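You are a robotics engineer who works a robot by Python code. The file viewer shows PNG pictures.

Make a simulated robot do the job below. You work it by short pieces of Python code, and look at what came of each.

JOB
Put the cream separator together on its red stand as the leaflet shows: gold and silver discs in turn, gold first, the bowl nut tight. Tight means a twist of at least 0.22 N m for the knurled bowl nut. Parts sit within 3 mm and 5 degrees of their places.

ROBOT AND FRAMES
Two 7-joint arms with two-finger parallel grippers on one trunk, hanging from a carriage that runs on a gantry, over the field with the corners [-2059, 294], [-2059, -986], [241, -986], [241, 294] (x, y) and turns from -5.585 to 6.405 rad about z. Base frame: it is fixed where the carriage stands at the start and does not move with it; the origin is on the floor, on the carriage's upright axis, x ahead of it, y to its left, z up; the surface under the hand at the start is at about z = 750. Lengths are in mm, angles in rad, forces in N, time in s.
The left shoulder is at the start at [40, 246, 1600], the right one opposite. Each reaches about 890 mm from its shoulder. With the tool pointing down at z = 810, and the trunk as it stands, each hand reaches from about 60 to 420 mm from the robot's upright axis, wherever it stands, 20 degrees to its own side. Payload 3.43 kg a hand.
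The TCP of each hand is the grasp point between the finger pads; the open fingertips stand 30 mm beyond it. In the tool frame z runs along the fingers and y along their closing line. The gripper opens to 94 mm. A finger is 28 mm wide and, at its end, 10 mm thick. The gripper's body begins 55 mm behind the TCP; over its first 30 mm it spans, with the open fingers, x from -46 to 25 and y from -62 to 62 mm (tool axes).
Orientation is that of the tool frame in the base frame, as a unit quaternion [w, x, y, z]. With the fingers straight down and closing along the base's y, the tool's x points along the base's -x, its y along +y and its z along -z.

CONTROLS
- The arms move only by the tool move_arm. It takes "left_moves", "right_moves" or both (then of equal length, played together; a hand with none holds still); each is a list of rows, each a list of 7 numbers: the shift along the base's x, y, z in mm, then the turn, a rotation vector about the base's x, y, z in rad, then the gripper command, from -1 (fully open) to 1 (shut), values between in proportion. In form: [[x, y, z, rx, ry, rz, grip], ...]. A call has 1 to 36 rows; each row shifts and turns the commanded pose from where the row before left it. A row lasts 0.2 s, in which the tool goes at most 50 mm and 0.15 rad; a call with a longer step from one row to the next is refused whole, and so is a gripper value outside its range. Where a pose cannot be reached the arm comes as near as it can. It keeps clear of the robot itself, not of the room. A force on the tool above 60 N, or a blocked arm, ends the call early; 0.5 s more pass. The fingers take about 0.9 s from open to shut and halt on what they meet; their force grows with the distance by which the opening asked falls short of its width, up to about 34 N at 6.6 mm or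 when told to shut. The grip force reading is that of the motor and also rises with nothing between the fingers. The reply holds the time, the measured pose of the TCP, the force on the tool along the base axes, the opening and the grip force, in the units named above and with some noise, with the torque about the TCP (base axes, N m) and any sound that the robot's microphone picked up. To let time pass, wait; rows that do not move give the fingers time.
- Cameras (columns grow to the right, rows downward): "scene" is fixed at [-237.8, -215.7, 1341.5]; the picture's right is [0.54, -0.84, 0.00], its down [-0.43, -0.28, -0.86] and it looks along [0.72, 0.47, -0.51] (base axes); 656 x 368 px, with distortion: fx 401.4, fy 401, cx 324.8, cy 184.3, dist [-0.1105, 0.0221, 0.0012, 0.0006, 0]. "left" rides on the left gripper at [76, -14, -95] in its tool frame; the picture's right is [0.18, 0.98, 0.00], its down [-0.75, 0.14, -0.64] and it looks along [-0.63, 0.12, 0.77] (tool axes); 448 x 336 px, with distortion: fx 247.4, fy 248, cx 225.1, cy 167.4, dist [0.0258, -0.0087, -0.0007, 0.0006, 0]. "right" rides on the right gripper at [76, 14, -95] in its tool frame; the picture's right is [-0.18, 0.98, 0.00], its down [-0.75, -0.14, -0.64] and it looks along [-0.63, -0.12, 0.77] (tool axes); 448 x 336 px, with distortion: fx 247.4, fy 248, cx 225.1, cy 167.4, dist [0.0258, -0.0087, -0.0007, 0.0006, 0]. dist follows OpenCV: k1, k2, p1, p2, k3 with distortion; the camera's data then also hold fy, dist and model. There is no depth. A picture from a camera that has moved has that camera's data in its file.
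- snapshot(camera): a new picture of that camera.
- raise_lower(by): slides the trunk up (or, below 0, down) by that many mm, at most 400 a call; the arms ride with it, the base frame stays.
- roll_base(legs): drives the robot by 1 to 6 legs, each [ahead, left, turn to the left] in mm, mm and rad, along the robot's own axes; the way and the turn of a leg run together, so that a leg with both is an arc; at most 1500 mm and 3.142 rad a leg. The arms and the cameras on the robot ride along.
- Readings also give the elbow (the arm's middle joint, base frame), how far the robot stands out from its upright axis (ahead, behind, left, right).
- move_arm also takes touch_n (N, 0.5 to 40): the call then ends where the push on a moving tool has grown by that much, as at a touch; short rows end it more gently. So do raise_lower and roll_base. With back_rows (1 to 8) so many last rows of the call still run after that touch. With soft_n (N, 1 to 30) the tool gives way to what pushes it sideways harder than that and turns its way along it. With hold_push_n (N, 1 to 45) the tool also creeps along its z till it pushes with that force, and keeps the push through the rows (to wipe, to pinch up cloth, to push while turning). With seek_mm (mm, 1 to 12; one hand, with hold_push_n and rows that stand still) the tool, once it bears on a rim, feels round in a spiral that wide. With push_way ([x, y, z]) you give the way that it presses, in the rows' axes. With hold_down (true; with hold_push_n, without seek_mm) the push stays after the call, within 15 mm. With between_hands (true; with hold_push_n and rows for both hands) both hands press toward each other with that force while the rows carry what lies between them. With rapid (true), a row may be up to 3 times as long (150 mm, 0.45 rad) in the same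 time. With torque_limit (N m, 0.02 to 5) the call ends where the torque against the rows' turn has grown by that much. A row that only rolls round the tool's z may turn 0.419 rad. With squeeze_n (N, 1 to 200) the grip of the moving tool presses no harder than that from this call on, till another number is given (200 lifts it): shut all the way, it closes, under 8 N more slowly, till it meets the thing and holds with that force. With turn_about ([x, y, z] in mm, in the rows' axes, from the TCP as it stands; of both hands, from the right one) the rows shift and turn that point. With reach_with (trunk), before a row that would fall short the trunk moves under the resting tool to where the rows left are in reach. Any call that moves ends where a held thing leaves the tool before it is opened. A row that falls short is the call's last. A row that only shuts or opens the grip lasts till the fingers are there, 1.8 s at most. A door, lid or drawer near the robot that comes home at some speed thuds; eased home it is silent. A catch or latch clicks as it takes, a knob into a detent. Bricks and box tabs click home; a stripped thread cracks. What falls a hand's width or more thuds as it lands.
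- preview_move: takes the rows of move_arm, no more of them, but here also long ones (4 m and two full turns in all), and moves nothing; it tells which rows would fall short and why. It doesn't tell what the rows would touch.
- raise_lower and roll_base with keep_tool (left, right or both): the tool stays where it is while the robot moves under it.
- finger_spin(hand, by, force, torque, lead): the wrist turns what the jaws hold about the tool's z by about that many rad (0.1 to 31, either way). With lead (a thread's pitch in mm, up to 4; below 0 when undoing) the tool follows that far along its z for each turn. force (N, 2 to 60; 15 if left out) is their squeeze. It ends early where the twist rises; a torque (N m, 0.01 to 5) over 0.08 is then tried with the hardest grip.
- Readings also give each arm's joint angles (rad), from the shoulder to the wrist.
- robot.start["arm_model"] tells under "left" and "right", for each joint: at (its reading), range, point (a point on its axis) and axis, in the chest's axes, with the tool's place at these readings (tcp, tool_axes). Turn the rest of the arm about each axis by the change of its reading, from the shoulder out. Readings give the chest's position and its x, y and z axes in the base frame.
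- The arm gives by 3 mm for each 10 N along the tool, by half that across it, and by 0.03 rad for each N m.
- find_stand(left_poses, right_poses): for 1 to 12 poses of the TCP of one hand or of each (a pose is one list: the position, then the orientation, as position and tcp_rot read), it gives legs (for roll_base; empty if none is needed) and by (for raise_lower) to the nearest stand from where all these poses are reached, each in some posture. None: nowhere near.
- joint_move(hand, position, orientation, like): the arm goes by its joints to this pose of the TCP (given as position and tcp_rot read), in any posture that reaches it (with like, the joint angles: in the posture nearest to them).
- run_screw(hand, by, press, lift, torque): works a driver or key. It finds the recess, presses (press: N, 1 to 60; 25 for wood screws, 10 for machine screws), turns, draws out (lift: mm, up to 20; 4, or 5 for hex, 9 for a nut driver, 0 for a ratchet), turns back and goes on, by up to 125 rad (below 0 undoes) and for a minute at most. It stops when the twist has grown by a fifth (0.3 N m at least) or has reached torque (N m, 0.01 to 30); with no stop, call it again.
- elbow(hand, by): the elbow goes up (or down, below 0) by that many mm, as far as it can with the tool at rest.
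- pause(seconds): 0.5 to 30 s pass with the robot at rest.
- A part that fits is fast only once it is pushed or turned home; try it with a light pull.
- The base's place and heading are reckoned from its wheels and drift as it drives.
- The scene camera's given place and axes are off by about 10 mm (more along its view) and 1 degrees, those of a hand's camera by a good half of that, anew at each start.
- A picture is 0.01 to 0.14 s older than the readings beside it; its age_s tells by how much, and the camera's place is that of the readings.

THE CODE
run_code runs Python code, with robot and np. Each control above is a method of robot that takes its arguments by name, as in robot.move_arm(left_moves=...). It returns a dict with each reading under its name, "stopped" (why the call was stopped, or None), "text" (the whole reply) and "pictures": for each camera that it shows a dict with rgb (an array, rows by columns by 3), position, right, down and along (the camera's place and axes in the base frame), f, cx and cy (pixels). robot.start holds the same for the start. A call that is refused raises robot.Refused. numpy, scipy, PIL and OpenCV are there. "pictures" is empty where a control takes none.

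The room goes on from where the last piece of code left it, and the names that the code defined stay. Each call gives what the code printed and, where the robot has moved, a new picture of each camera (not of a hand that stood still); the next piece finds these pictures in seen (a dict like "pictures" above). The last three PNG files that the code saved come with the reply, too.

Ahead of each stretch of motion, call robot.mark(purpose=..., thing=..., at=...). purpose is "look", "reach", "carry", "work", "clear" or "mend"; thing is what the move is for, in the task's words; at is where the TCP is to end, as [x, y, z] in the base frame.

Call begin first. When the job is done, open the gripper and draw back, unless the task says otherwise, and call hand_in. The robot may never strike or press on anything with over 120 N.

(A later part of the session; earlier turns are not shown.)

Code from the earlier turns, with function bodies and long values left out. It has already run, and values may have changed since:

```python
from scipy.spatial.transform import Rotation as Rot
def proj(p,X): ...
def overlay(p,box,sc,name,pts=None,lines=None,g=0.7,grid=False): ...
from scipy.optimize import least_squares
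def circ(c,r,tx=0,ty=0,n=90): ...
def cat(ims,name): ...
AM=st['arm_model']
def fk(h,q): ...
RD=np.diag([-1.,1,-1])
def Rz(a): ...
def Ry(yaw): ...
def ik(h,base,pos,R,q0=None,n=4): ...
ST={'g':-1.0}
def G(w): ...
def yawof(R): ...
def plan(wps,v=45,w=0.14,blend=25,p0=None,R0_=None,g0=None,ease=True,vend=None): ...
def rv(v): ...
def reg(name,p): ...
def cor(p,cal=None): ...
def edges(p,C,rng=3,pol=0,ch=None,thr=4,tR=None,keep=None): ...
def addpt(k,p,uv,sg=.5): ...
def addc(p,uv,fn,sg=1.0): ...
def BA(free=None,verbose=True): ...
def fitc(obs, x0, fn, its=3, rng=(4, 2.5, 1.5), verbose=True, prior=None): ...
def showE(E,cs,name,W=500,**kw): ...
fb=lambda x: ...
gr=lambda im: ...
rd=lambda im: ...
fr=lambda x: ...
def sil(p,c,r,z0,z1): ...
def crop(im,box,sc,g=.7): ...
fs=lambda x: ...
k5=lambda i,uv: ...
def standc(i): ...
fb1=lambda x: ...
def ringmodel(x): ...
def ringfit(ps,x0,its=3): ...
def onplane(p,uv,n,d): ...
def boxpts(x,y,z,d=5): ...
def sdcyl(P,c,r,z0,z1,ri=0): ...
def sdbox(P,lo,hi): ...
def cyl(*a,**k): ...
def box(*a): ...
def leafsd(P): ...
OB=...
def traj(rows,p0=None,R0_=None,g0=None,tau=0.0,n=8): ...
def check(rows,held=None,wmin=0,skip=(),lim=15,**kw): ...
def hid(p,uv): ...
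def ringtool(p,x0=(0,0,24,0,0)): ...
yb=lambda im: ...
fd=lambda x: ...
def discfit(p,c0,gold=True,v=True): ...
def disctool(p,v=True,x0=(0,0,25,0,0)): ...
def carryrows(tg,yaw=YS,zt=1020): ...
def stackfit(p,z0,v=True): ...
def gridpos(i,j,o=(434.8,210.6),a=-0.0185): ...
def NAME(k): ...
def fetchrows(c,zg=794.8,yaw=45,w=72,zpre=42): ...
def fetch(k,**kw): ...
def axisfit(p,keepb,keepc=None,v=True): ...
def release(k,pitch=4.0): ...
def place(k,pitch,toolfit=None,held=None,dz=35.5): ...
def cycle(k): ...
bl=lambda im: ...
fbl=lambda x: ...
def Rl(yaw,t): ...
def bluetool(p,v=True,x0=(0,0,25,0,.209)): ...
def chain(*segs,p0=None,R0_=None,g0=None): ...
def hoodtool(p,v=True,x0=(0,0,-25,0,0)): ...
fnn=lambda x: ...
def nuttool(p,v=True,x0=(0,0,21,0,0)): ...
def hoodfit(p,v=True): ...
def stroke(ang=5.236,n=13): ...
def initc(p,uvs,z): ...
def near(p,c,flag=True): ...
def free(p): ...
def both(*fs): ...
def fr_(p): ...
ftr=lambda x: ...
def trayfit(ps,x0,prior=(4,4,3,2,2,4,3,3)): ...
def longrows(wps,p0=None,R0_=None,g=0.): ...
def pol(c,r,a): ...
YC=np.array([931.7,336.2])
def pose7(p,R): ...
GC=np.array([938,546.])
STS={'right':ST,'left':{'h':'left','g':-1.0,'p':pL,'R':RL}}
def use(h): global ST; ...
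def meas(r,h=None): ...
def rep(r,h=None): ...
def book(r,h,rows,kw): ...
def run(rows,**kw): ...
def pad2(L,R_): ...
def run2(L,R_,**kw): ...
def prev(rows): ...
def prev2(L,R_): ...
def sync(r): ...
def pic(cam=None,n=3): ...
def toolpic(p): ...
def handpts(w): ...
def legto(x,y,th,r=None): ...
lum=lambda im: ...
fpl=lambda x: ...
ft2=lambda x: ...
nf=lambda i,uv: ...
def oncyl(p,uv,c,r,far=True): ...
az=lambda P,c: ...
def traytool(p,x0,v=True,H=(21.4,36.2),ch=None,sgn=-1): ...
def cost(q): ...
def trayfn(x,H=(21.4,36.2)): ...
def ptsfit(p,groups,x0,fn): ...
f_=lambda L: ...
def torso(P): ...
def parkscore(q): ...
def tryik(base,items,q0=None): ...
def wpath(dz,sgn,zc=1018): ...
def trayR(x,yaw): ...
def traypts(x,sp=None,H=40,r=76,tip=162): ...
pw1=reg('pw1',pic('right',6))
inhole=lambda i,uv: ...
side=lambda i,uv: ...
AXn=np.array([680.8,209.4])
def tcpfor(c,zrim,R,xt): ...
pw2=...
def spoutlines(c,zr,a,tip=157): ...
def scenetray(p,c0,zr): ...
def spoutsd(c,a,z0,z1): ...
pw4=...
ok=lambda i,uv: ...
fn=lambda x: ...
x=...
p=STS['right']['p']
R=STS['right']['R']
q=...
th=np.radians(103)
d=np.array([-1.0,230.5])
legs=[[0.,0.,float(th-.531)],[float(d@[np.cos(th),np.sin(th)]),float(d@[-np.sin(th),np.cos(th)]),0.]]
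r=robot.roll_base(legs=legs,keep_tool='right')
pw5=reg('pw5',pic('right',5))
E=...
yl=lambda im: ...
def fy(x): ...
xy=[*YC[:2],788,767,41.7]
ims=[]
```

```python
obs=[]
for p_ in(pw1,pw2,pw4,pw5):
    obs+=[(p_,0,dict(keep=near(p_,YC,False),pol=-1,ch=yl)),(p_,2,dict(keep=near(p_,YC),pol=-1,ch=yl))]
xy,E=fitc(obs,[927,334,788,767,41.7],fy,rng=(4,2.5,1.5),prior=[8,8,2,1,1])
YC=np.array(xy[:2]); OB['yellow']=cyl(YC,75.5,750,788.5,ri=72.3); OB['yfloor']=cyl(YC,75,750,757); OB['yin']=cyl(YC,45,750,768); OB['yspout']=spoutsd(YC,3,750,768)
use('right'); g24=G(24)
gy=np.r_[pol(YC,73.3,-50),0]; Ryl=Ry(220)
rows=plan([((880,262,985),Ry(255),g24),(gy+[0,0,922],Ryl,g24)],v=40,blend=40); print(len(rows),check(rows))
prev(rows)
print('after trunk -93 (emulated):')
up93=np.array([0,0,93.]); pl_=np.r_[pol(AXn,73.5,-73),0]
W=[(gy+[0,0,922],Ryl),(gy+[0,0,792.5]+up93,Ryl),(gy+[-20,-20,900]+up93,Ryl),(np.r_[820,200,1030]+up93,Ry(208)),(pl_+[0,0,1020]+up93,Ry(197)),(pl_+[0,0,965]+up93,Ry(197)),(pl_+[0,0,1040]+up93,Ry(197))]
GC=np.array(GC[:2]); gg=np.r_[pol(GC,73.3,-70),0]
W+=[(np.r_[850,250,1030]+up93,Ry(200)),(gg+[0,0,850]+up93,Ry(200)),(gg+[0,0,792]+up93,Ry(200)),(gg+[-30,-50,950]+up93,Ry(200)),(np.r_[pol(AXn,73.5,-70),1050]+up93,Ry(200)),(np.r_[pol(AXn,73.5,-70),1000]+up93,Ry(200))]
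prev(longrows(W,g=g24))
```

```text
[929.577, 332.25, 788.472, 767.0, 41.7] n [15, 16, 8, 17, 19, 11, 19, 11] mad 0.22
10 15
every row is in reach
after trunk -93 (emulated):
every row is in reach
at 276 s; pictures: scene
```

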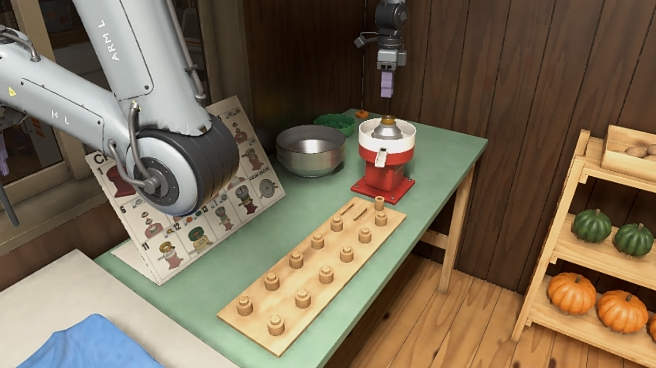

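```python
robot.mark(purpose='reach',thing='yellow spout',at=[float(gy[0]),float(gy[1]),792.5])
r=run(rows)
if not r['stopped']:
    r=sync(robot.raise_lower(by=-92))
    py1=reg('py1',pic('right',5))
    overlay(py1,(0,0,448,260),2.6,'b.png',lines=[proj(cor(py1),circ(*c)) for c in fy(xy)])
```

```text
r t 278.7 stop None tcp [977.  276.5 921.9] yaw -140.0 zax [-0.001, 0.002, -1.0] F [0.3, -0.4, -0.2] T [-0.03, -0.01, 0.02] w 23.3 gf 0.1 q [1.96, 2.31, -2.58, 0.97, -0.83, 0.16, -1.63] elbow [767.6, 210.3, 1374.4] chest 1478.0
  err [ 0.9  1.  -0.1] [0.003, 0.0022, 0.0005]
r t 280.3 stop None tcp [978.  275.7 830.4] yaw -139.9 zax [-0.002, 0.002, -1.0] F [0.5, -0.2, 0.0] T [-0.05, -0.02, -0.04] w 23.3 gf 0.0 q [1.95, 2.31, -2.56, 0.97, -0.84, 0.15, -1.64] elbow [764.3, 206.3, 1281.4] chest 1384.2
l t 280.3 stop None tcp [ -94.3  511.6 1002. ] yaw 102.3 zax [-0.06, 0.249, -0.967] F [-0.1, 0.1, -0.2] T [0.01, 0.01, -0.02] w 22.1 gf 33.7 q [-0.38, 0.0, 0.04, 2.4, 0.1, -1.76, -0.13] elbow [9.4, 141.9, 1056.1] chest 1384.2
  base [236.6, 246.2, 1.796]
at 280 s; pictures: scene, right, left, b.png
```

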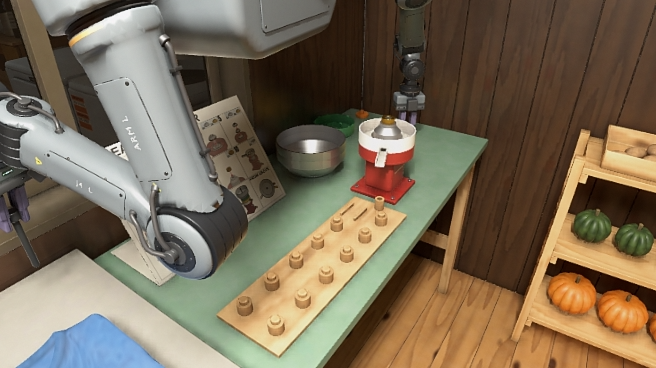

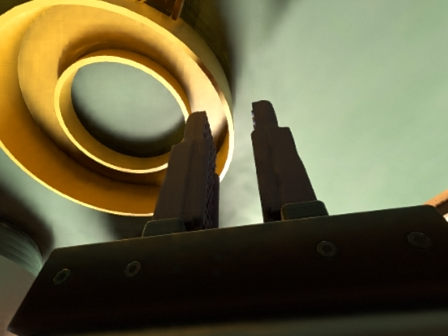

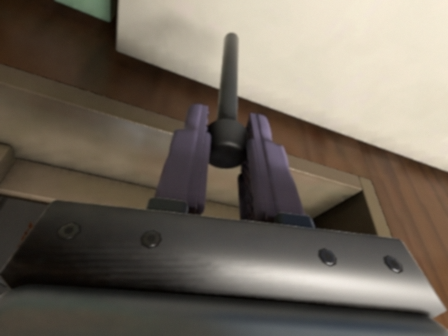

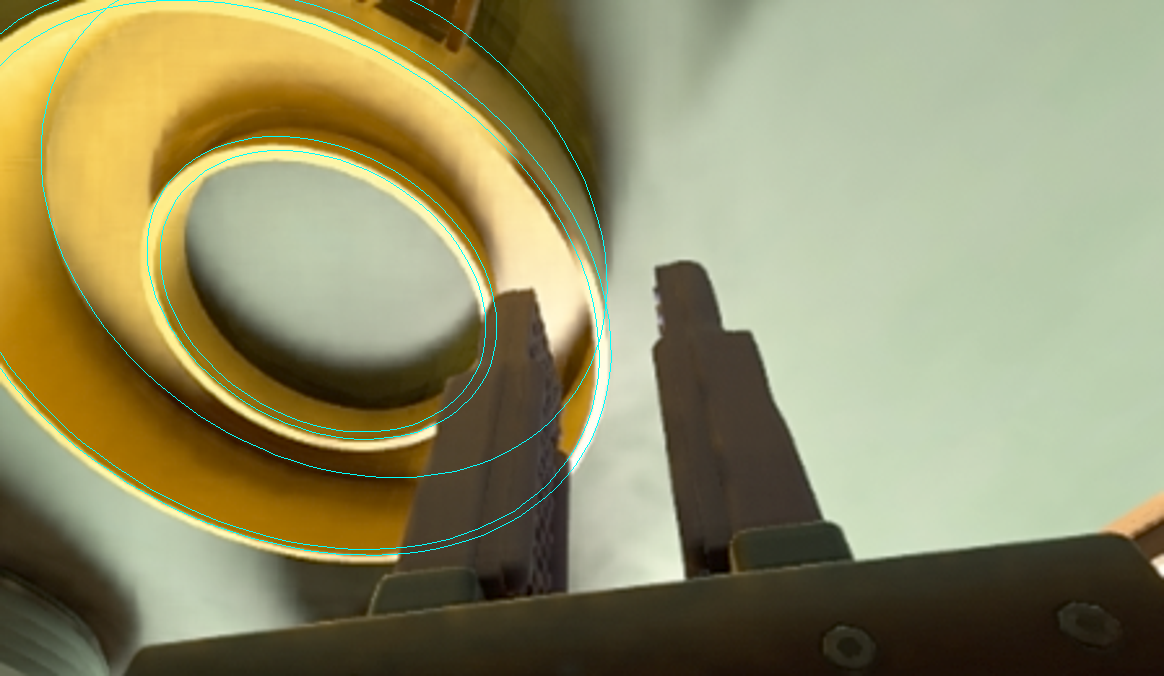

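```python
ok1=lambda i,uv:(uv[0]<148 or uv[1]<100 or uv[0]>222) and uv[1]<238-uv[0]*.11
fy2=lambda x:[((x[0],x[1],x[2]),x[5]),((x[0],x[1],x[2]),x[5]-3),((x[0],x[1],x[3]),x[4]),((x[0],x[1],x[3]),x[4]+3)]
x0=[926.5,330.5,788.5,767.5,41.9,75.1]
xy1,E=fitc([(py1,0,dict(keep=ok1,pol=-1,ch=lambda im:im[...,0])),(py1,2,dict(keep=both(ok1,near(py1,YC)),pol=1,ch=yl)),(py1,3,dict(keep=both(ok1,near(py1,YC,False)),pol=-1,ch=lambda im:im[...,1]))],x0,fy2,rng=(3,2,1.5),prior=[6,6,1,3,1,.4])
showE(E,fy2(xy1),'a.png',W=1000)
cat([crop(py1['rgb'],(120,0,220,60),10,g=.5)],'b.png')
```

```text
[926.977, 332.237, 788.597, 768.545, 42.42, 75.917] n [37, 19, 28] mad 0.10
at 280 s; pictures: a.png, b.png
```

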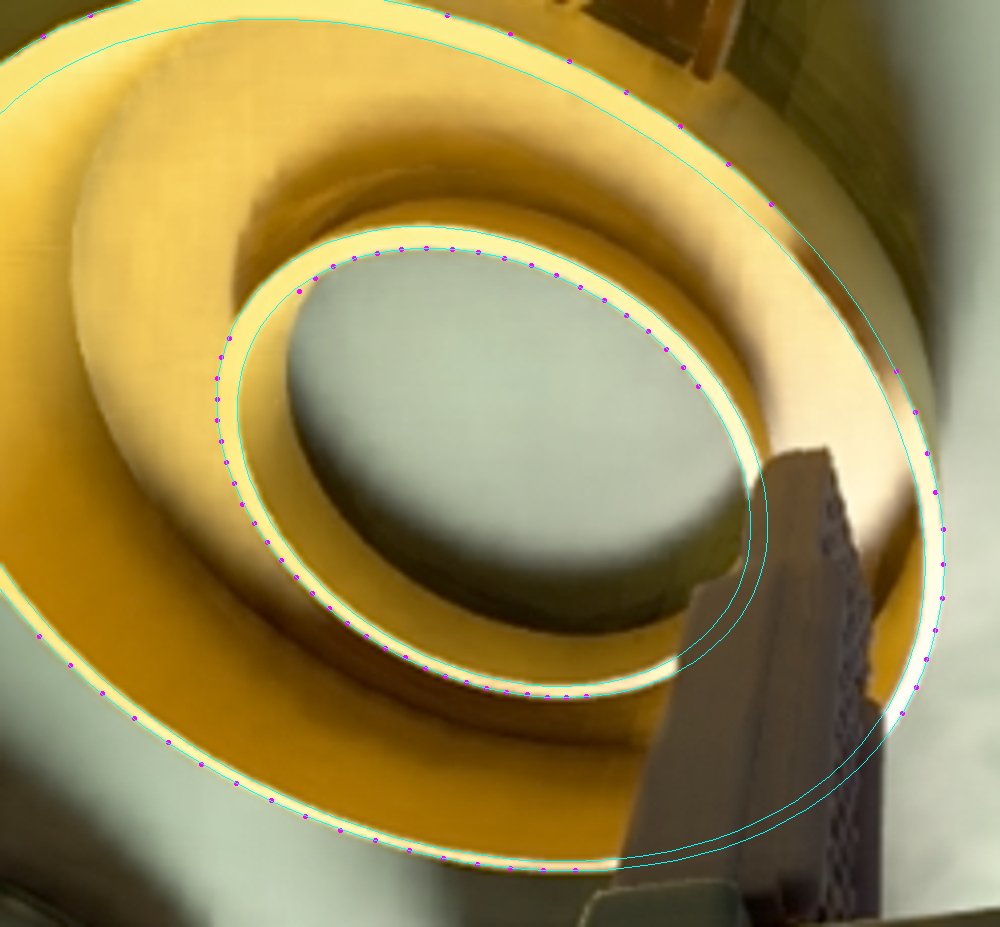

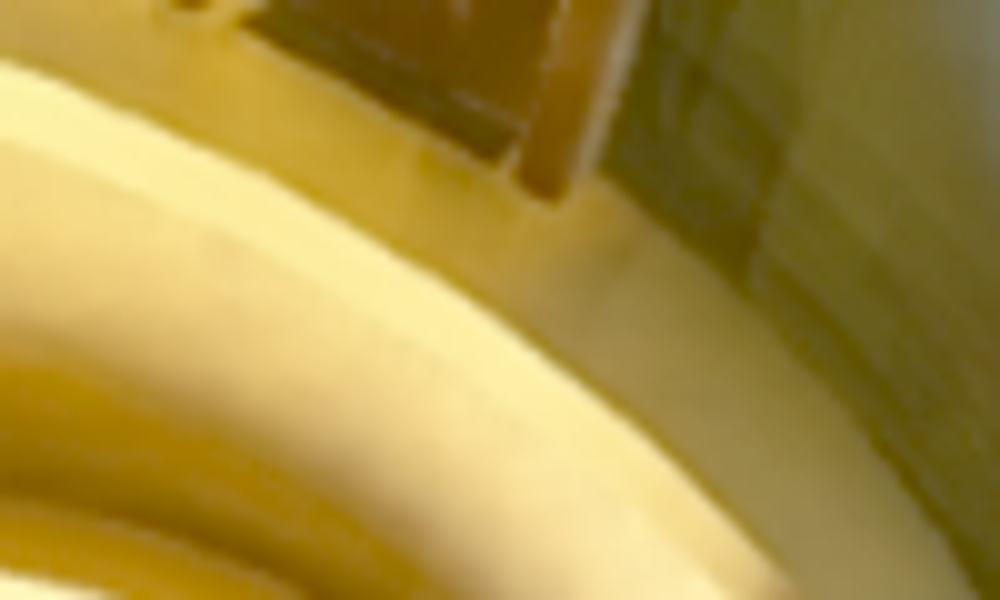

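```python
YC=np.array(xy1[:2])
A=[]
for uv in[(138,0.3),(174,19.3),(143.5,1.7),(169.5,16)]:
    P=oncyl(py1,uv,YC,75.6,far=False); A.append(np.degrees(np.arctan2(*(P[:2]-YC)[::-1]))); print(P,A[-1])
spY=np.mean(A); print('spout',spY)
OB['yellow']=cyl(YC,75.5,750,788.5,ri=72.3); OB['yfloor']=cyl(YC,75,750,757); OB['yin']=cyl(YC,45,750,768); OB['yspout']=spoutsd(YC,spY,750,768)
ph=-49.; gy=np.r_[pol(YC,73.5,ph),792.5]; Ryl=Ry(ph+270)
rows=plan([(gy+[0,0,26],Ryl,g24),(gy,Ryl,g24)],v=16,blend=6); print(gy,len(rows),check(rows,lim=10))
if prev(rows):
    r=run(rows)
    if not r['stopped'] and abs(r['right_force'][2])<2.5:
        py2=reg('py2',pic('right',4))
        r=run([[0,0,0,0,0,0,1.]])
        py3=reg('py3',pic('right',5))
        cat([crop(p_['rgb'],(0,0,280,250),2.3) for p_ in(py2,py3)],'b.png')
```

```text
[1001.2  346.5  763.3] 10.84248472249214
[1002.4  326.8  762.5] -4.141722125081778
[1001.6  344.1  761.6] 9.002418344710714
[1002.5  329.5  762.1] -2.0402756334449608
spout 3.415726327169029
    ('finger', 'yfloor') (5.5, 4, [975.0, 277.0, 792.0])
    ('finger', 'yin') (6.5, 3, [975.0, 277.0, 798.0])
    ('finger', 'yellow') (8.2, 2, [976.0, 276.0, 819.0])
[975.2 276.8 792.5] 4 5.5
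every row is in reach
r t 281.6 stop None tcp [974.8 277.5 792.2] yaw -139.1 zax [0.001, -0.001, -1.0] F [-0.3, 0.2, 0.1] T [0.0, 0.0, -0.02] w 23.3 gf 0.0 q [2.18, 2.35, -2.58, 0.77, -0.9, 0.06, -1.84] elbow [756.2, 228.2, 1233.8] chest 1384.2
  err [-1.   1.7 -0.8] [-0.002, -0.0026, -0.0019]
r t 282.5 stop None tcp [974.5 277.9 792. ] yaw -139.1 zax [0.002, -0.002, -1.0] F [0.4, 0.2, 0.3] T [-0.03, 0.03, 0.02] w 5.6 gf 33.6 q [2.17, 2.35, -2.58, 0.77, -0.9, 0.06, -1.84] elbow [756.2, 228.2, 1233.8] chest 1384.2
  err [-0.7  1.  -0.5] [-0.0011, -0.0013, -0.0008]
at 283 s; pictures: scene, right, b.png
```

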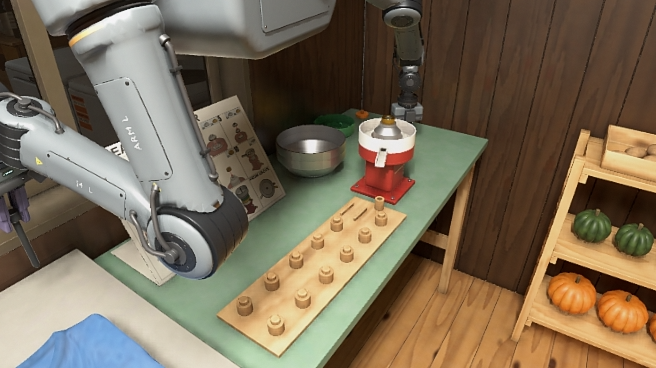

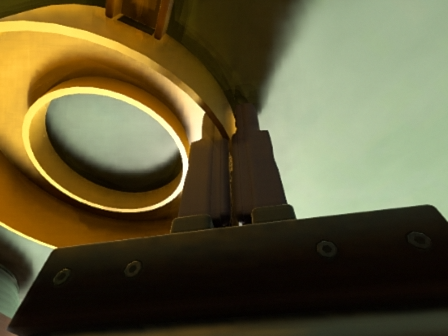

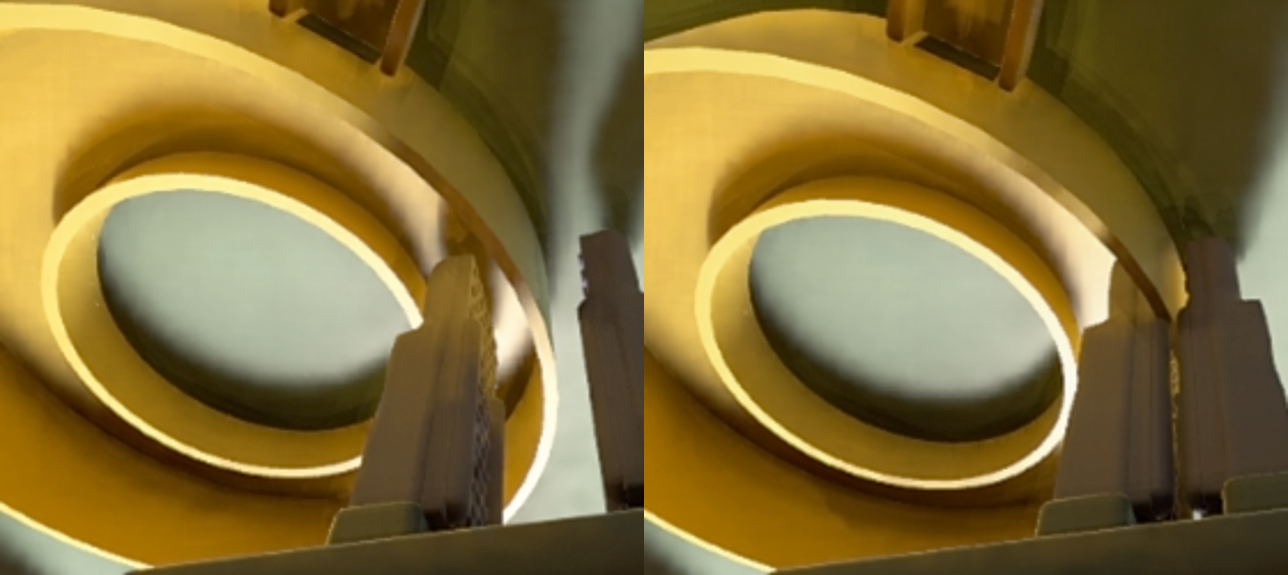

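```python
def ytool(p,x0,v=True):
    T=toolpic(p)
    def fn(x):
        nn=rv([x[3],x[4],0])[:,2]; return [(x[:3],75.4,x[3],x[4]),(x[:3],72.4,x[3],x[4]),(x[:3]+36.2*nn,75.4,x[3],x[4]),(x[:3]+21.4*nn,41.9,x[3],x[4]),(x[:3]+21.4*nn,44.9,x[3],x[4])]
    ok=lambda i,uv:(uv[0]<178 or uv[1]<100) and uv[1]<238-uv[0]*.11
    okb=lambda i,uv:ok(i,uv) and not(100<uv[0]<172 and uv[1]<45)
    obs=[(T,0,dict(keep=ok)),(T,1,dict(keep=both(ok,near(T,x0)))),(T,2,dict(keep=both(okb,near(T,x0)))),(T,3,dict(keep=ok)),(T,4,dict(keep=ok))]
    x,E=fitc(obs,x0,fn,rng=(2.2,1.5,1.2),verbose=v,prior=[4,2,4,.05,.05]); return x,E,fn
xyt,E,fn=ytool(py3,[-7.5,-73,3.0,0,0])
showE(E,fn(xyt),'a.png',W=900)
cat([crop(py3['rgb'],(90,0,190,60),10,g=.5)],'b.png')
```

```text
[-8.254, -73.308, 4.39, 0.05, -0.003] n [7, 6, 2, 47, 55] mad 0.28
at 283 s; pictures: a.png, b.png
```

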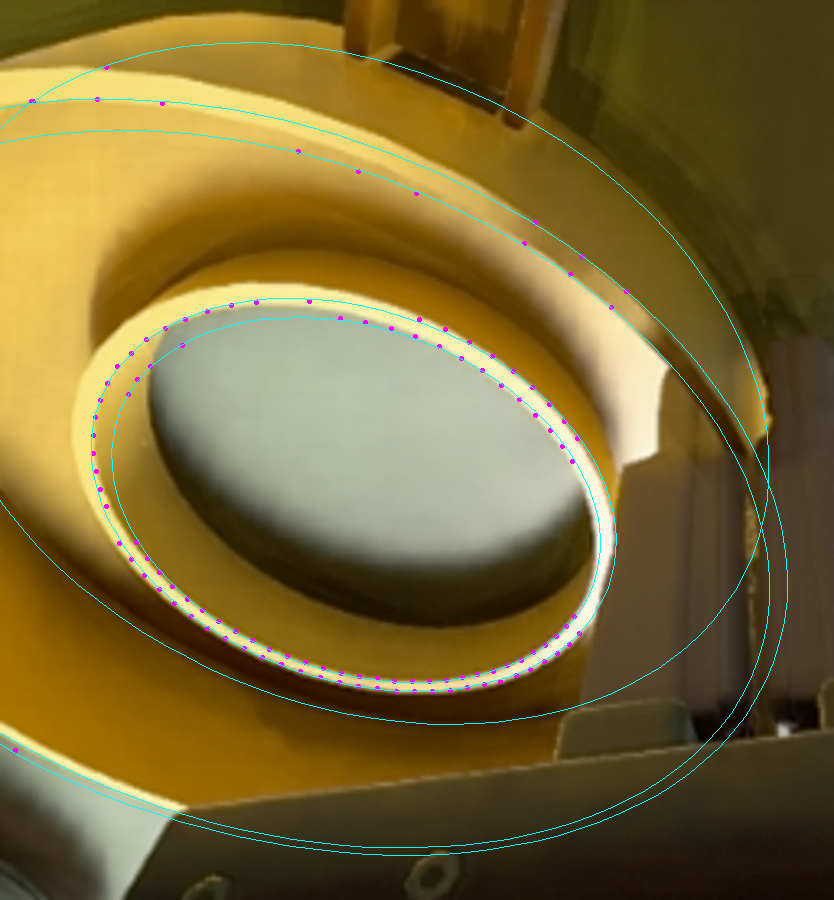

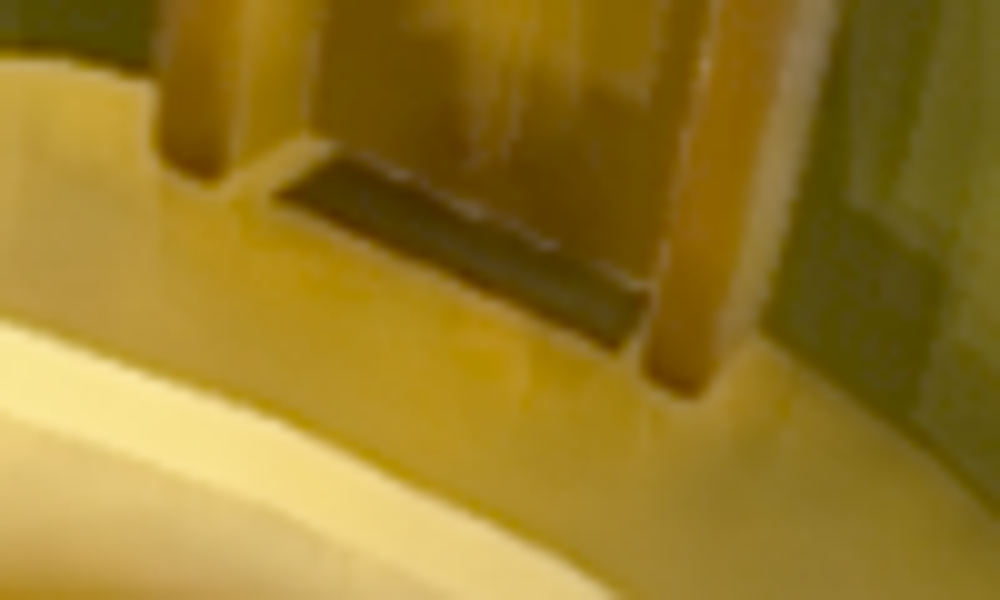

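```python
T=toolpic(py3)
x0=ptsfit(T,{0:[(0,20.0),(40,21.3),(52,247),(0,221.5)],4:[(81,86.2),(22.2,132),(133,212.5)]},[-6,-73.3,2.5],lambda x:fn(np.r_[x,0,0]))
xyt,E,fn=ytool(py3,np.r_[x0,0,0])
showE(E,fn(xyt),'a.png',W=900)
def spoutT(p,x,uvs):
    T=toolpic(p); A=[]
    for uv in uvs:
        P=oncyl(T,uv,x[:2]+25*rv([x[3],x[4],0])[:2,2],75.5,far=False); d=RD@(rv([x[3],x[4],0]).T@(P-x[:3])); A.append(np.degrees(np.arctan2(d[1],d[0]))); print(P,A[-1])
    return np.mean(A)
uvY=[(108.4,17.0),(157.2,38.6),(116.8,19.0),(151.2,34.5)]
SPY=spoutT(py3,xyt,uvY); print(SPY,'spout now',SPY+yawof(ST['R']))
```

```text
[-4.583, -74.063, 2.51] rms 1.39
[-4.438, -73.188, 0.768, 0.007, -0.004] n [12, 10, 14, 64, 60] mad 0.18
[ 63.1 -39.8  24.1] 153.6241250971769
[ 52.2 -23.6  24.3] 138.7288988481689
[ 61.8 -37.3  25.1] 151.42735256803607
[ 54.  -25.7  25. ] 140.8335455071665
146.15348050513708 spout now 7.076765306961846
at 283 s; pictures: a.png
```

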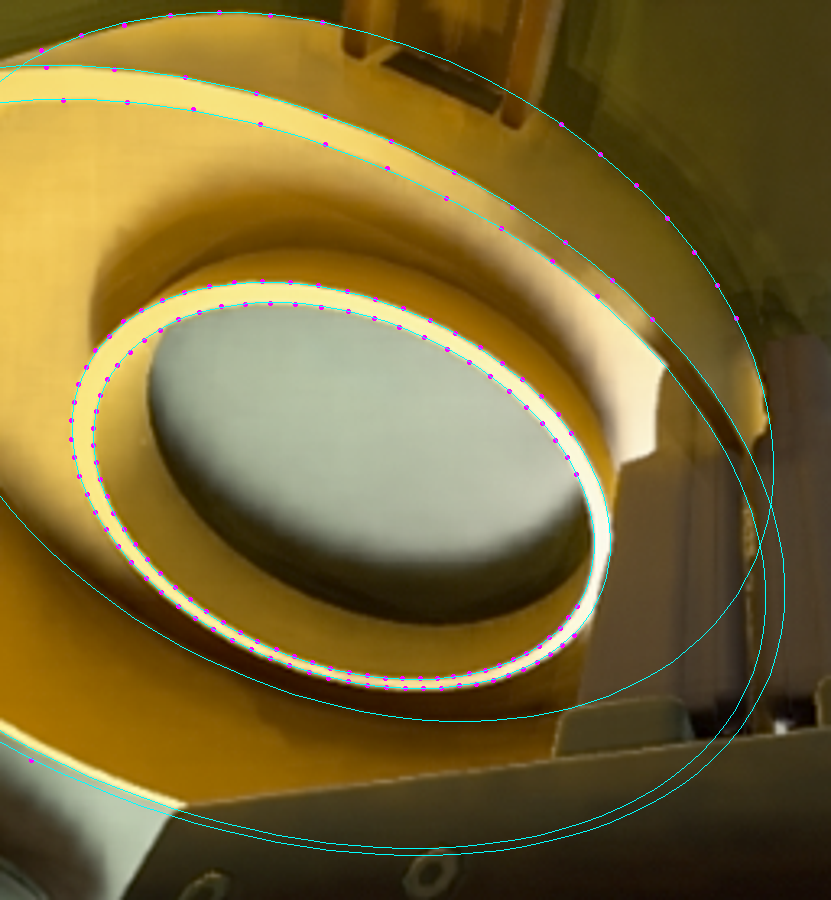

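```python
for k in('yellow','yfloor','yin','yspout'): OB.pop(k,None)
xp=np.array([-4.4,-73.2,4.0,-.05,0]); xt=xp[:3]; yY=-20.2-SPY+360; y0=yawof(ST['R'])%360; c0=ST['p']+ST['R']@xt
W=[(ST['p']+[0,0,30],ST['R'],1.)]
for f,g_,z in[(.25,.1,900),(.55,.32,995),(.8,.62,1030),(1,1,1017)]:
    R=trayR(xp,y0+f*(yY-y0)); c=c0[:2]+g_*(AXn-c0[:2]); W.append((np.r_[c-(R@xt)[:2],z],R,1.))
rows=plan(W,v=38,blend=45); heldY=traypts(xp,SPY); print(len(rows),W[-1][0],check(rows,held=heldY,lim=25,skip=('table',)))
if prev(rows):
    robot.mark(purpose='carry',thing='yellow spout',at=tcpfor(AXn,964.3,W[-1][1],xt).round(1).tolist())
    r=run(rows)
    py4=reg('py4',pic('right',5)); sy4=reg('sy4',pic('scene',8)); xy4,E,fn=ytool(py4,xp)
    showE(E,fn(xy4),'b.png',W=900)
    cat([crop(sy4['rgb'],(340,65,460,185),8)],'a.png')
```

```text
('held', 'bowl4') (14.1, 13, [727.0, 151.0, 1019.0])
    ('held', 'spindle') (14.7, 13, [732.0, 154.0, 1020.0])
13 [ 702.4  139.2 1017. ] 14.1
right hand would fall short: row 11, 12, 13 (row 11: joint 2, 3 at its end (1 is at the shoulder); short by 16.0 mm and 0.017 rad; another posture of the arm reaches the last pose; with reach_with the robot looks for a place from which the rows are in reach)
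at 283 s; pictures: scene
```

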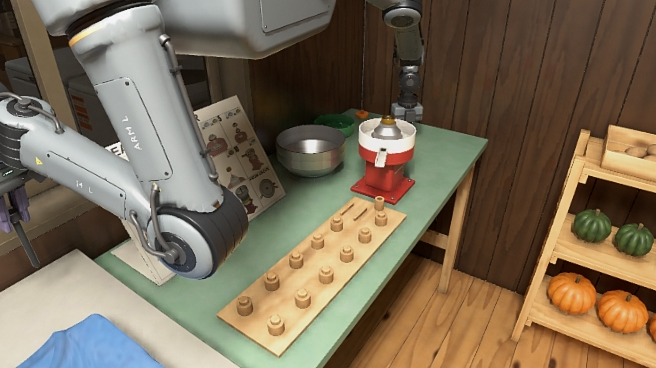

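```python
def ypath(spec,v=38,blend=45):
    W=[(ST['p']+[0,0,30],ST['R'],1.)]
    for f,c,z in spec:
        R=trayR(xp,y0+f*(yY-y0)); W.append((np.r_[np.array(c)-(R@xt)[:2],z],R,1.))
    return W,plan(W,v=v,blend=blend)
ln=lambda g_,o=(0,0):c0[:2]+g_*(AXn-c0[:2])+o
specs={'a':[(.25,ln(.1),900),(.55,ln(.32),995),(.8,ln(.62),1030),(1,AXn,1017)],
 'b':[(.25,ln(.1,(-20,30)),900),(.55,ln(.32,(-40,70)),995),(.8,ln(.62,(-40,70)),1030),(1,AXn,1017)],
 'c':[(.25,ln(.1,(20,-30)),900),(.55,ln(.32,(30,-60)),995),(.8,ln(.62,(20,-40)),1030),(1,AXn,1017)],
 'd':[(.25,ln(.05),920),(.55,ln(.2),1030),(.8,ln(.62),1060),(1,AXn,1017)]}
for k,s in specs.items():
    for v in(38,25):
        W,rows=ypath(s,v=v); print(k,v,len(rows),end=' '); prev(rows)
W,rows=ypath(specs['a']); prev(longrows([(w[0],w[1]) for w in W],g=1.))
Bn=np.array([238.5,245.8,1384.2,102.9]); q=np.array(r['right_joint angles'])
for w in W:
    e,m,q,el=ik('right',Bn,w[0],w[1],q0=q,n=1); print(w[0].round(),round(e,1),round(m,2),np.round(q,2).tolist(),el.round())
print(AM['right']['range'])
```

```text
a 38 13 right hand would fall short: row 11, 12, 13 (row 11: joint 2, 3 at its end (1 is at the shoulder); short by 16.0 mm and 0.017 rad; another posture of the arm reaches the last pose; with reach_with the robot looks for a place from which the rows are in reach)
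a 25 19 right hand would fall short: row 16, 17, 18, 19 (row 16: joint 2, 3 at its end (1 is at the shoulder); short by 9.0 mm and 0.0 rad; another posture of the arm reaches the last pose; with reach_with the robot looks for a place from which the rows are in reach)
b 38 14 right hand would fall short: row 12, 13, 14 (row 12: joint 2, 3 at its end (1 is at the shoulder); short by 6.0 mm and 0.0 rad; another posture of the arm reaches the last pose; with reach_with the robot looks for a place from which the rows are in reach)
b 25 21 right hand would fall short: row 19, 20, 21 (row 19: joint 2, 3 at its end (1 is at the shoulder); short by 23.0 mm and 0.017 rad; another posture of the arm reaches the last pose; with reach_with the robot looks for a place from which the rows are in reach)
c 38 14 right hand would fall short: row 11, 12, 13, 14 (row 11: joint 2, 3 at its end (1 is at the shoulder); short by 12.0 mm and 0.017 rad; another posture of the arm reaches the last pose; with reach_with the robot looks for a place from which the rows are in reach)
c 25 20 right hand would fall short: row 16, 17, 18, 19, 20 (row 16: joint 2, 3 at its end (1 is at the shoulder); short by 13.0 mm and 0.017 rad; another posture of the arm reaches the last pose; with reach_with the robot looks for a place from which the rows are in reach)
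d 38 15 right hand would fall short: row 13, 14, 15 (row 13: joint 2, 3 at its end (1 is at the shoulder); short by 17.0 mm and 0.017 rad; another posture of the arm reaches the last pose; with reach_with the robot looks for a place from which the rows are in reach)
d 25 21 right hand would fall short: row 18, 19, 20, 21 (row 18: joint 2, 3 at its end (1 is at the shoulder); short by 7.0 mm and 0.0 rad; another posture of the arm reaches the last pose; with reach_with the robot looks for a place from which the rows are in reach)
right hand would fall short: row 5 (row 5: joint 2, 3 at its end (1 is at the shoulder); short by 68.0 mm and 0.07 rad; another posture of the arm reaches the last pose; with reach_with the robot looks for a place from which the rows are in reach)
[975. 278. 822.] 0.0 0.13 [2.12, 2.44, -2.33, 0.88, -1.03, -0.09, -1.92] [ 744.  201. 1239.]
[944. 260. 900.] 0.0 0.15 [1.53, 2.39, -2.41, 1.37, -0.7, 0.23, -1.31] [ 763.  167. 1371.]
[882. 228. 995.] 0.0 0.13 [0.66, 2.25, -2.43, 1.83, 0.12, 0.29, -0.69] [ 771.  267. 1525.]
[ 801.  188. 1030.] 0.0 0.01 [0.39, 2.21, -2.56, 2.08, 0.46, 0.16, -0.62] [ 766.  308. 1549.]
[ 702.  139. 1017.] 0.0 0.13 [-0.74, 1.54, -2.06, 2.18, 1.34, -0.19, -0.63] [ 807.  379. 1365.]
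[[-1.15192, 2.96706], [-0.1, 2.56563], [-2.56563, 2.56563], [0.03491, 2.51327], [-1.46608, 1.46608], [-2.00713, 2.00713], [-3.00197, 3.00197]]
at 283 s; pictures: scene
```

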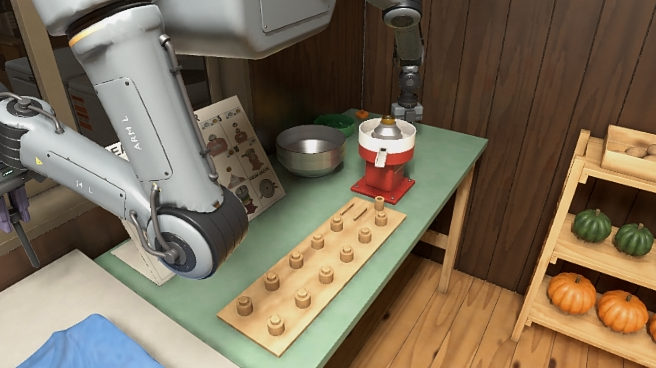

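```python
for dz in(40,60,90,120,150):
    W=[]
    for f,c,z in [(.25,ln(.1),max(900,792+dz+25)),(.55,ln(.32),995),(.8,ln(.62),1030),(1,AXn,1017)]:
        R=trayR(xp,y0+f*(yY-y0)); W.append((np.r_[np.array(c)-(R@xt)[:2],z-dz],R,1.))
    rows=plan(W,v=38,blend=45); rows+=[[0,0,-18,0,0,0,1.]]*3+[[0,0,25,0,0,0,1.]]*3
    print(dz,len(rows),end=' '); prev(rows)
```

```text
40 18 right hand would fall short: row 10, 11, 12, 13, 14, 15 (row 10: joint 2, 3 at its end (1 is at the shoulder); short by 33.0 mm and 0.035 rad; another posture of the arm reaches the last pose; with reach_with the robot looks for a place from which the rows are in reach)
60 18 right hand would fall short: row 9, 10, 11, 12, 13, 14, 15 (row 9: joint 2, 3 at its end (1 is at the shoulder); short by 11.0 mm and 0.017 rad; another posture of the arm reaches the last pose; with reach_with the robot looks for a place from which the rows are in reach)
90 17 right hand would fall short: row 8, 9, 10, 11, 12, 13, 14 (row 8: joint 2, 3 at its end (1 is at the shoulder); short by 25.0 mm and 0.017 rad; another posture of the arm reaches the last pose; with reach_with the robot looks for a place from which the rows are in reach)
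120 16 right hand would fall short: row 6, 7, 8, 9, 10, 11, 12, 13 (row 6: joint 2, 3 at its end (1 is at the shoulder); short by 8.0 mm and 0.017 rad; another posture of the arm reaches the last pose; with reach_with the robot looks for a place from which the rows are in reach)
150 16 right hand would fall short: row 5, 6, 7, 8, 9, 10, 11, 12, 13 (row 5: joint 2, 3 at its end (1 is at the shoulder); short by 8.0 mm and 0.017 rad; another posture of the arm reaches the last pose; with reach_with the robot looks for a place from which the rows are in reach)
at 283 s; pictures: scene
```

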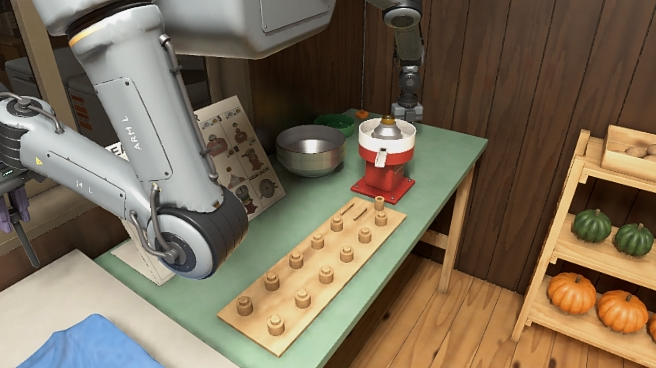

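```python
def swivel(h,q):
    t,R,P=fk(h,q); S=P[1]; Wp=P[5]; a=(Wp-S)/np.linalg.norm(Wp-S); u=np.array([0,0,1.])-a[2]*a; u/=np.linalg.norm(u); v=np.cross(u,a); e=P[3]-S; return np.degrees(np.arctan2(e@v,e@u))
def selfmotion(h,base,pos,R,q0,step=.06,n=140,tol=.02):
    Rb=Rz(np.radians(base[3])); p=Rb.T@(np.array(pos,float)-base[:3]); Rr=Rb.T@R; rg=np.array(AM[h]['range'])
    def f(q): t,Rt,_=fk(h,q); return np.r_[(t-p),300*Rot.from_matrix(Rt@Rr.T).as_rotvec()]
    def J(q): f0=f(q); return f0,np.array([(f(q+1e-5*e)-f0)/1e-5 for e in np.eye(7)]).T
    out=[]
    for sg in(1,-1):
        q=np.array(q0,float); d0=None; L=[]
        for i in range(n):
            for k in range(6 if i==0 else 2):
                f0,Jq=J(q); q=q-np.linalg.pinv(Jq)@f0
            d=np.linalg.svd(Jq)[2][-1]; d=d*(sg if d0 is None else np.sign(d@d0)); d0=d
            m=np.minimum(q-rg[:,0],rg[:,1]-q); L.append((swivel(h,q),m.min(),int(m.argmin())+1,q.copy(),Rb@fk(h,q)[2][3]+base[:3]))
            if m.min()<-.6: break
            q=q+step*d
        out=L if sg==1 else L[:0:-1]+out
    return out
def showsm(L,k=8):
    for a,m,j,q,el in L[::k]: print('   psi %.0f m %.2f j%d'%(a,m,j),np.round(q,2).tolist(),el.round(0))
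qn=np.array(r['right_joint angles'])
print('now',swivel('right',qn)); showsm(selfmotion('right',Bn,ST['p'],ST['R'],qn))
W,rows=ypath(specs['a'])
print('mid'); showsm(selfmotion('right',Bn,W[2][0],W[2][1],[0.66, 2.25, -2.43, 1.83, 0.12, 0.29, -0.69]))
print('end'); showsm(selfmotion('right',Bn,W[-1][0],W[-1][1],[-0.74, 1.54, -2.06, 2.18, 1.34, -0.19, -0.63]),k=5)
```

```text
now -50.05965256134424
   psi -171 m -0.64 j7 [2.93, 2.77, -1.21, 0.95, -0.34, -1.35, -3.64] [ 632.  299. 1088.]
   psi -159 m -0.30 j7 [2.83, 2.75, -1.25, 0.87, -0.65, -1.28, -3.3] [ 644.  276. 1099.]
   psi -142 m -0.14 j2 [2.71, 2.7, -1.37, 0.77, -0.89, -1.13, -2.98] [ 665.  252. 1120.]
   psi -119 m -0.07 j2 [2.58, 2.64, -1.58, 0.68, -1.03, -0.89, -2.7] [ 689.  235. 1146.]
   psi -97 m 0.00 j2 [2.46, 2.56, -1.85, 0.64, -1.08, -0.61, -2.46] [ 711.  228. 1172.]
   psi -77 m 0.08 j2 [2.35, 2.49, -2.13, 0.66, -1.07, -0.33, -2.23] [ 728.  225. 1195.]
   psi -60 m 0.15 j3 [2.24, 2.41, -2.41, 0.72, -0.98, -0.07, -2.0] [ 744.  225. 1218.]
   psi -44 m -0.10 j3 [2.13, 2.32, -2.67, 0.8, -0.83, 0.14, -1.74] [ 759.  229. 1244.]
   psi -30 m -0.35 j3 [2.03, 2.21, -2.91, 0.88, -0.61, 0.3, -1.47] [ 774.  242. 1269.]
   psi -17 m -0.59 j3 [1.98, 2.1, -3.16, 0.94, -0.36, 0.39, -1.19] [ 787.  264. 1288.]
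mid
   psi -129 m -0.63 j5 [2.38, 2.85, -1.28, 1.51, -2.09, -0.75, -1.47] [ 642.  148. 1162.]
   psi -110 m -0.35 j5 [2.16, 2.9, -1.48, 1.58, -1.82, -0.52, -1.5] [ 637.  102. 1208.]
   psi -90 m -0.34 j2 [1.92, 2.9, -1.69, 1.65, -1.56, -0.29, -1.46] [ 644.   70. 1271.]
   psi -71 m -0.29 j2 [1.67, 2.85, -1.89, 1.71, -1.28, -0.08, -1.38] [ 662.   62. 1343.]
   psi -53 m -0.19 j2 [1.43, 2.76, -2.07, 1.76, -0.99, 0.08, -1.25] [ 686.   79. 1413.]
   psi -36 m -0.06 j2 [1.19, 2.63, -2.21, 1.8, -0.68, 0.2, -1.1] [ 713.  118. 1471.]
   psi -19 m 0.09 j2 [0.97, 2.48, -2.33, 1.82, -0.35, 0.27, -0.93] [ 740.  175. 1510.]
   psi -3 m 0.15 j3 [0.74, 2.31, -2.41, 1.83, -0.01, 0.3, -0.76] [ 763.  241. 1525.]
   psi 13 m 0.12 j3 [0.5, 2.13, -2.45, 1.82, 0.32, 0.28, -0.59] [ 781.  309. 1517.]
   psi 28 m 0.17 j3 [0.21, 1.97, -2.4, 1.8, 0.61, 0.22, -0.44] [ 792.  367. 1489.]
   psi 39 m 0.33 j3 [-0.14, 1.85, -2.23, 1.78, 0.83, 0.15, -0.33] [ 795.  405. 1457.]
   psi 47 m 0.50 j5 [-0.52, 1.79, -1.98, 1.76, 0.97, 0.09, -0.26] [ 795.  427. 1431.]
   psi 53 m 0.27 j1 [-0.89, 1.77, -1.7, 1.75, 1.06, 0.05, -0.22] [ 793.  440. 1411.]
   psi 58 m -0.10 j1 [-1.25, 1.77, -1.42, 1.73, 1.15, -0.0, -0.18] [ 791.  451. 1391.]
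   psi 64 m -0.47 j1 [-1.63, 1.79, -1.14, 1.71, 1.24, -0.06, -0.14] [ 788.  460. 1368.]
end
   psi 92 m -0.62 j3 [0.14, 1.21, -3.18, 2.14, 1.72, -0.33, -0.58] [ 782.  397. 1263.]
   psi 81 m -0.48 j3 [0.13, 1.38, -3.05, 2.16, 1.53, -0.26, -0.6] [ 798.  392. 1313.]
   psi 74 m -0.27 j3 [-0.0, 1.48, -2.84, 2.17, 1.42, -0.22, -0.61] [ 804.  386. 1343.]
   psi 72 m -0.05 j3 [-0.2, 1.51, -2.62, 2.17, 1.38, -0.2, -0.62] [ 806.  382. 1354.]
   psi 71 m 0.11 j5 [-0.4, 1.53, -2.4, 2.18, 1.36, -0.19, -0.62] [ 806.  380. 1360.]
   psi 70 m 0.12 j5 [-0.61, 1.53, -2.19, 2.18, 1.34, -0.19, -0.63] [ 807.  379. 1363.]
   psi 69 m 0.13 j5 [-0.82, 1.54, -1.97, 2.18, 1.33, -0.19, -0.63] [ 807.  378. 1366.]
   psi 69 m 0.12 j1 [-1.03, 1.54, -1.76, 2.18, 1.33, -0.18, -0.63] [ 807.  378. 1368.]
   psi 69 m -0.09 j1 [-1.24, 1.54, -1.54, 2.18, 1.32, -0.18, -0.63] [ 807.  377. 1370.]
   psi 68 m -0.30 j1 [-1.45, 1.54, -1.33, 2.18, 1.31, -0.18, -0.63] [ 808.  376. 1372.]
   psi 68 m -0.51 j1 [-1.66, 1.54, -1.11, 2.18, 1.3, -0.18, -0.63] [ 808.  375. 1374.]
at 283 s; pictures: none, as the robot has not moved
```

```python
import time
def allpost(h,base,pos,R,n=10,seed=0):
    Rb=Rz(np.radians(base[3])); p=Rb.T@(np.array(pos,float)-base[:3]); Rr=Rb.T@R; rg=np.array(AM[h]['range']); mid=rg.mean(1); hw=(rg[:,1]-rg[:,0])/2; rs=np.random.RandomState(seed); out=[]
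    for i in range(n):
        q=mid+hw*.8*rs.uniform(-1,1,7)
        def f(q):
            t,Rt,_=fk(h,q); return np.r_[(t-p),300*Rot.from_matrix(Rt@Rr.T).as_rotvec(),2.0*((q-mid)/hw)**6]
        so=least_squares(f,q,bounds=(rg[:,0],rg[:,1]),max_nfev=40); q=so.x
        if np.linalg.norm(so.fun[:6])<1.5 and not any(np.abs(q-o).max()<.35 for o in out): out.append(q)
    return [(round(float(np.minimum(q-rg[:,0],rg[:,1]-q).min()),2),int(swivel(h,q)),np.round(q,2).tolist()) for q in out]
t0=time.time(); pe,Re=W[-1][0],W[-1][1]
for b in[(238,246,1384,103),(238,246,1477,103),(238,246,1560,103),(238,246,1477,90),(238,150,1477,103),(238,150,1477,80),(150,246,1384,90),(150,200,1384,80)]:
    print(b,sorted(allpost('right',np.array(b,float),pe,Re,n=8))[::-1])
print('pick',allpost('right',Bn,ST['p'],ST['R'],n=14)); print(time.time()-t0)
```

```text
(238, 246, 1384, 103) [(0.15, 68, [1.71, 1.6, 1.79, 2.18, 1.31, -0.18, -0.63]), (0.13, 69, [-0.75, 1.53, -2.04, 2.18, 1.34, -0.19, -0.62])]
(238, 246, 1477, 103) [(0.41, 61, [2.1, 1.72, 1.68, 2.0, 1.06, -0.29, -0.52]), (0.34, 65, [-0.65, 1.41, -1.9, 1.99, 1.12, -0.32, -0.49]), (0.0, 177, [0.2, -0.09, 2.57, 2.06, -0.02, -1.89, 2.16])]
(238, 246, 1560, 103) [(0.61, 55, [2.26, 1.86, 1.7, 1.79, 0.86, -0.32, -0.42]), (0.53, 62, [-0.57, 1.27, -1.82, 1.78, 0.94, -0.37, -0.36])]
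(238, 246, 1477, 90) [(0.37, 46, [2.26, 1.45, 1.73, 2.14, 0.83, -0.32, -0.55]), (0.37, 43, [-0.48, 1.69, -1.78, 2.15, 0.77, -0.31, -0.57])]
(238, 150, 1477, 103) [(0.35, 48, [2.25, 1.49, 1.72, 2.16, 0.87, -0.36, -0.38]), (0.35, 46, [-0.5, 1.65, -1.79, 2.16, 0.83, -0.35, -0.4])]
(238, 150, 1477, 80) [(0.22, -5, [-0.02, 1.88, -1.49, 2.29, -0.02, -0.39, -0.38]), (0.2, 67, [1.37, 0.49, 2.36, 2.25, 1.16, -0.56, 0.03]), (0.0, -139, [-0.63, -0.1, 0.66, 2.23, 1.41, -1.92, 2.31])]
(150, 246, 1384, 90) [(0.41, 50, [2.27, 1.19, 1.48, 2.11, 1.01, -0.04, -0.39]), (0.39, 41, [-0.51, 1.98, -1.89, 2.12, 0.84, 0.0, -0.44]), (0.31, 11, [0.31, 2.23, -2.25, 2.15, 0.28, 0.09, -0.63])]
(150, 200, 1384, 80) [(0.29, 40, [2.14, 0.83, 1.85, 2.23, 0.83, -0.07, -0.24]), (0.27, 10, [-0.24, 2.23, -1.54, 2.25, 0.27, 0.0, -0.4]), (0.27, -14, [0.42, 2.27, -1.78, 2.25, -0.22, 0.0, -0.54])]
pick [(0.48, 35, [-0.21, 1.25, -2.08, 0.85, 0.71, 0.24, -0.09]), (0.54, 166, [-0.06, 0.44, 1.97, 0.92, 0.47, -1.33, 1.83]), (0.7, 26, [-0.45, 1.29, -1.65, 0.9, 0.55, 0.32, -0.27]), (0.51, 19, [2.46, 1.85, 1.88, 0.93, 0.41, 0.37, -0.42]), (0.38, -93, [-0.7, 0.59, 1.24, 0.64, -1.09, -0.56, -2.42]), (0.18, -49, [-0.97, 0.79, 0.56, 0.77, -0.89, 0.07, -1.83])]
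14.207389116287231
at 283 s; pictures: none, as the robot has not moved
```

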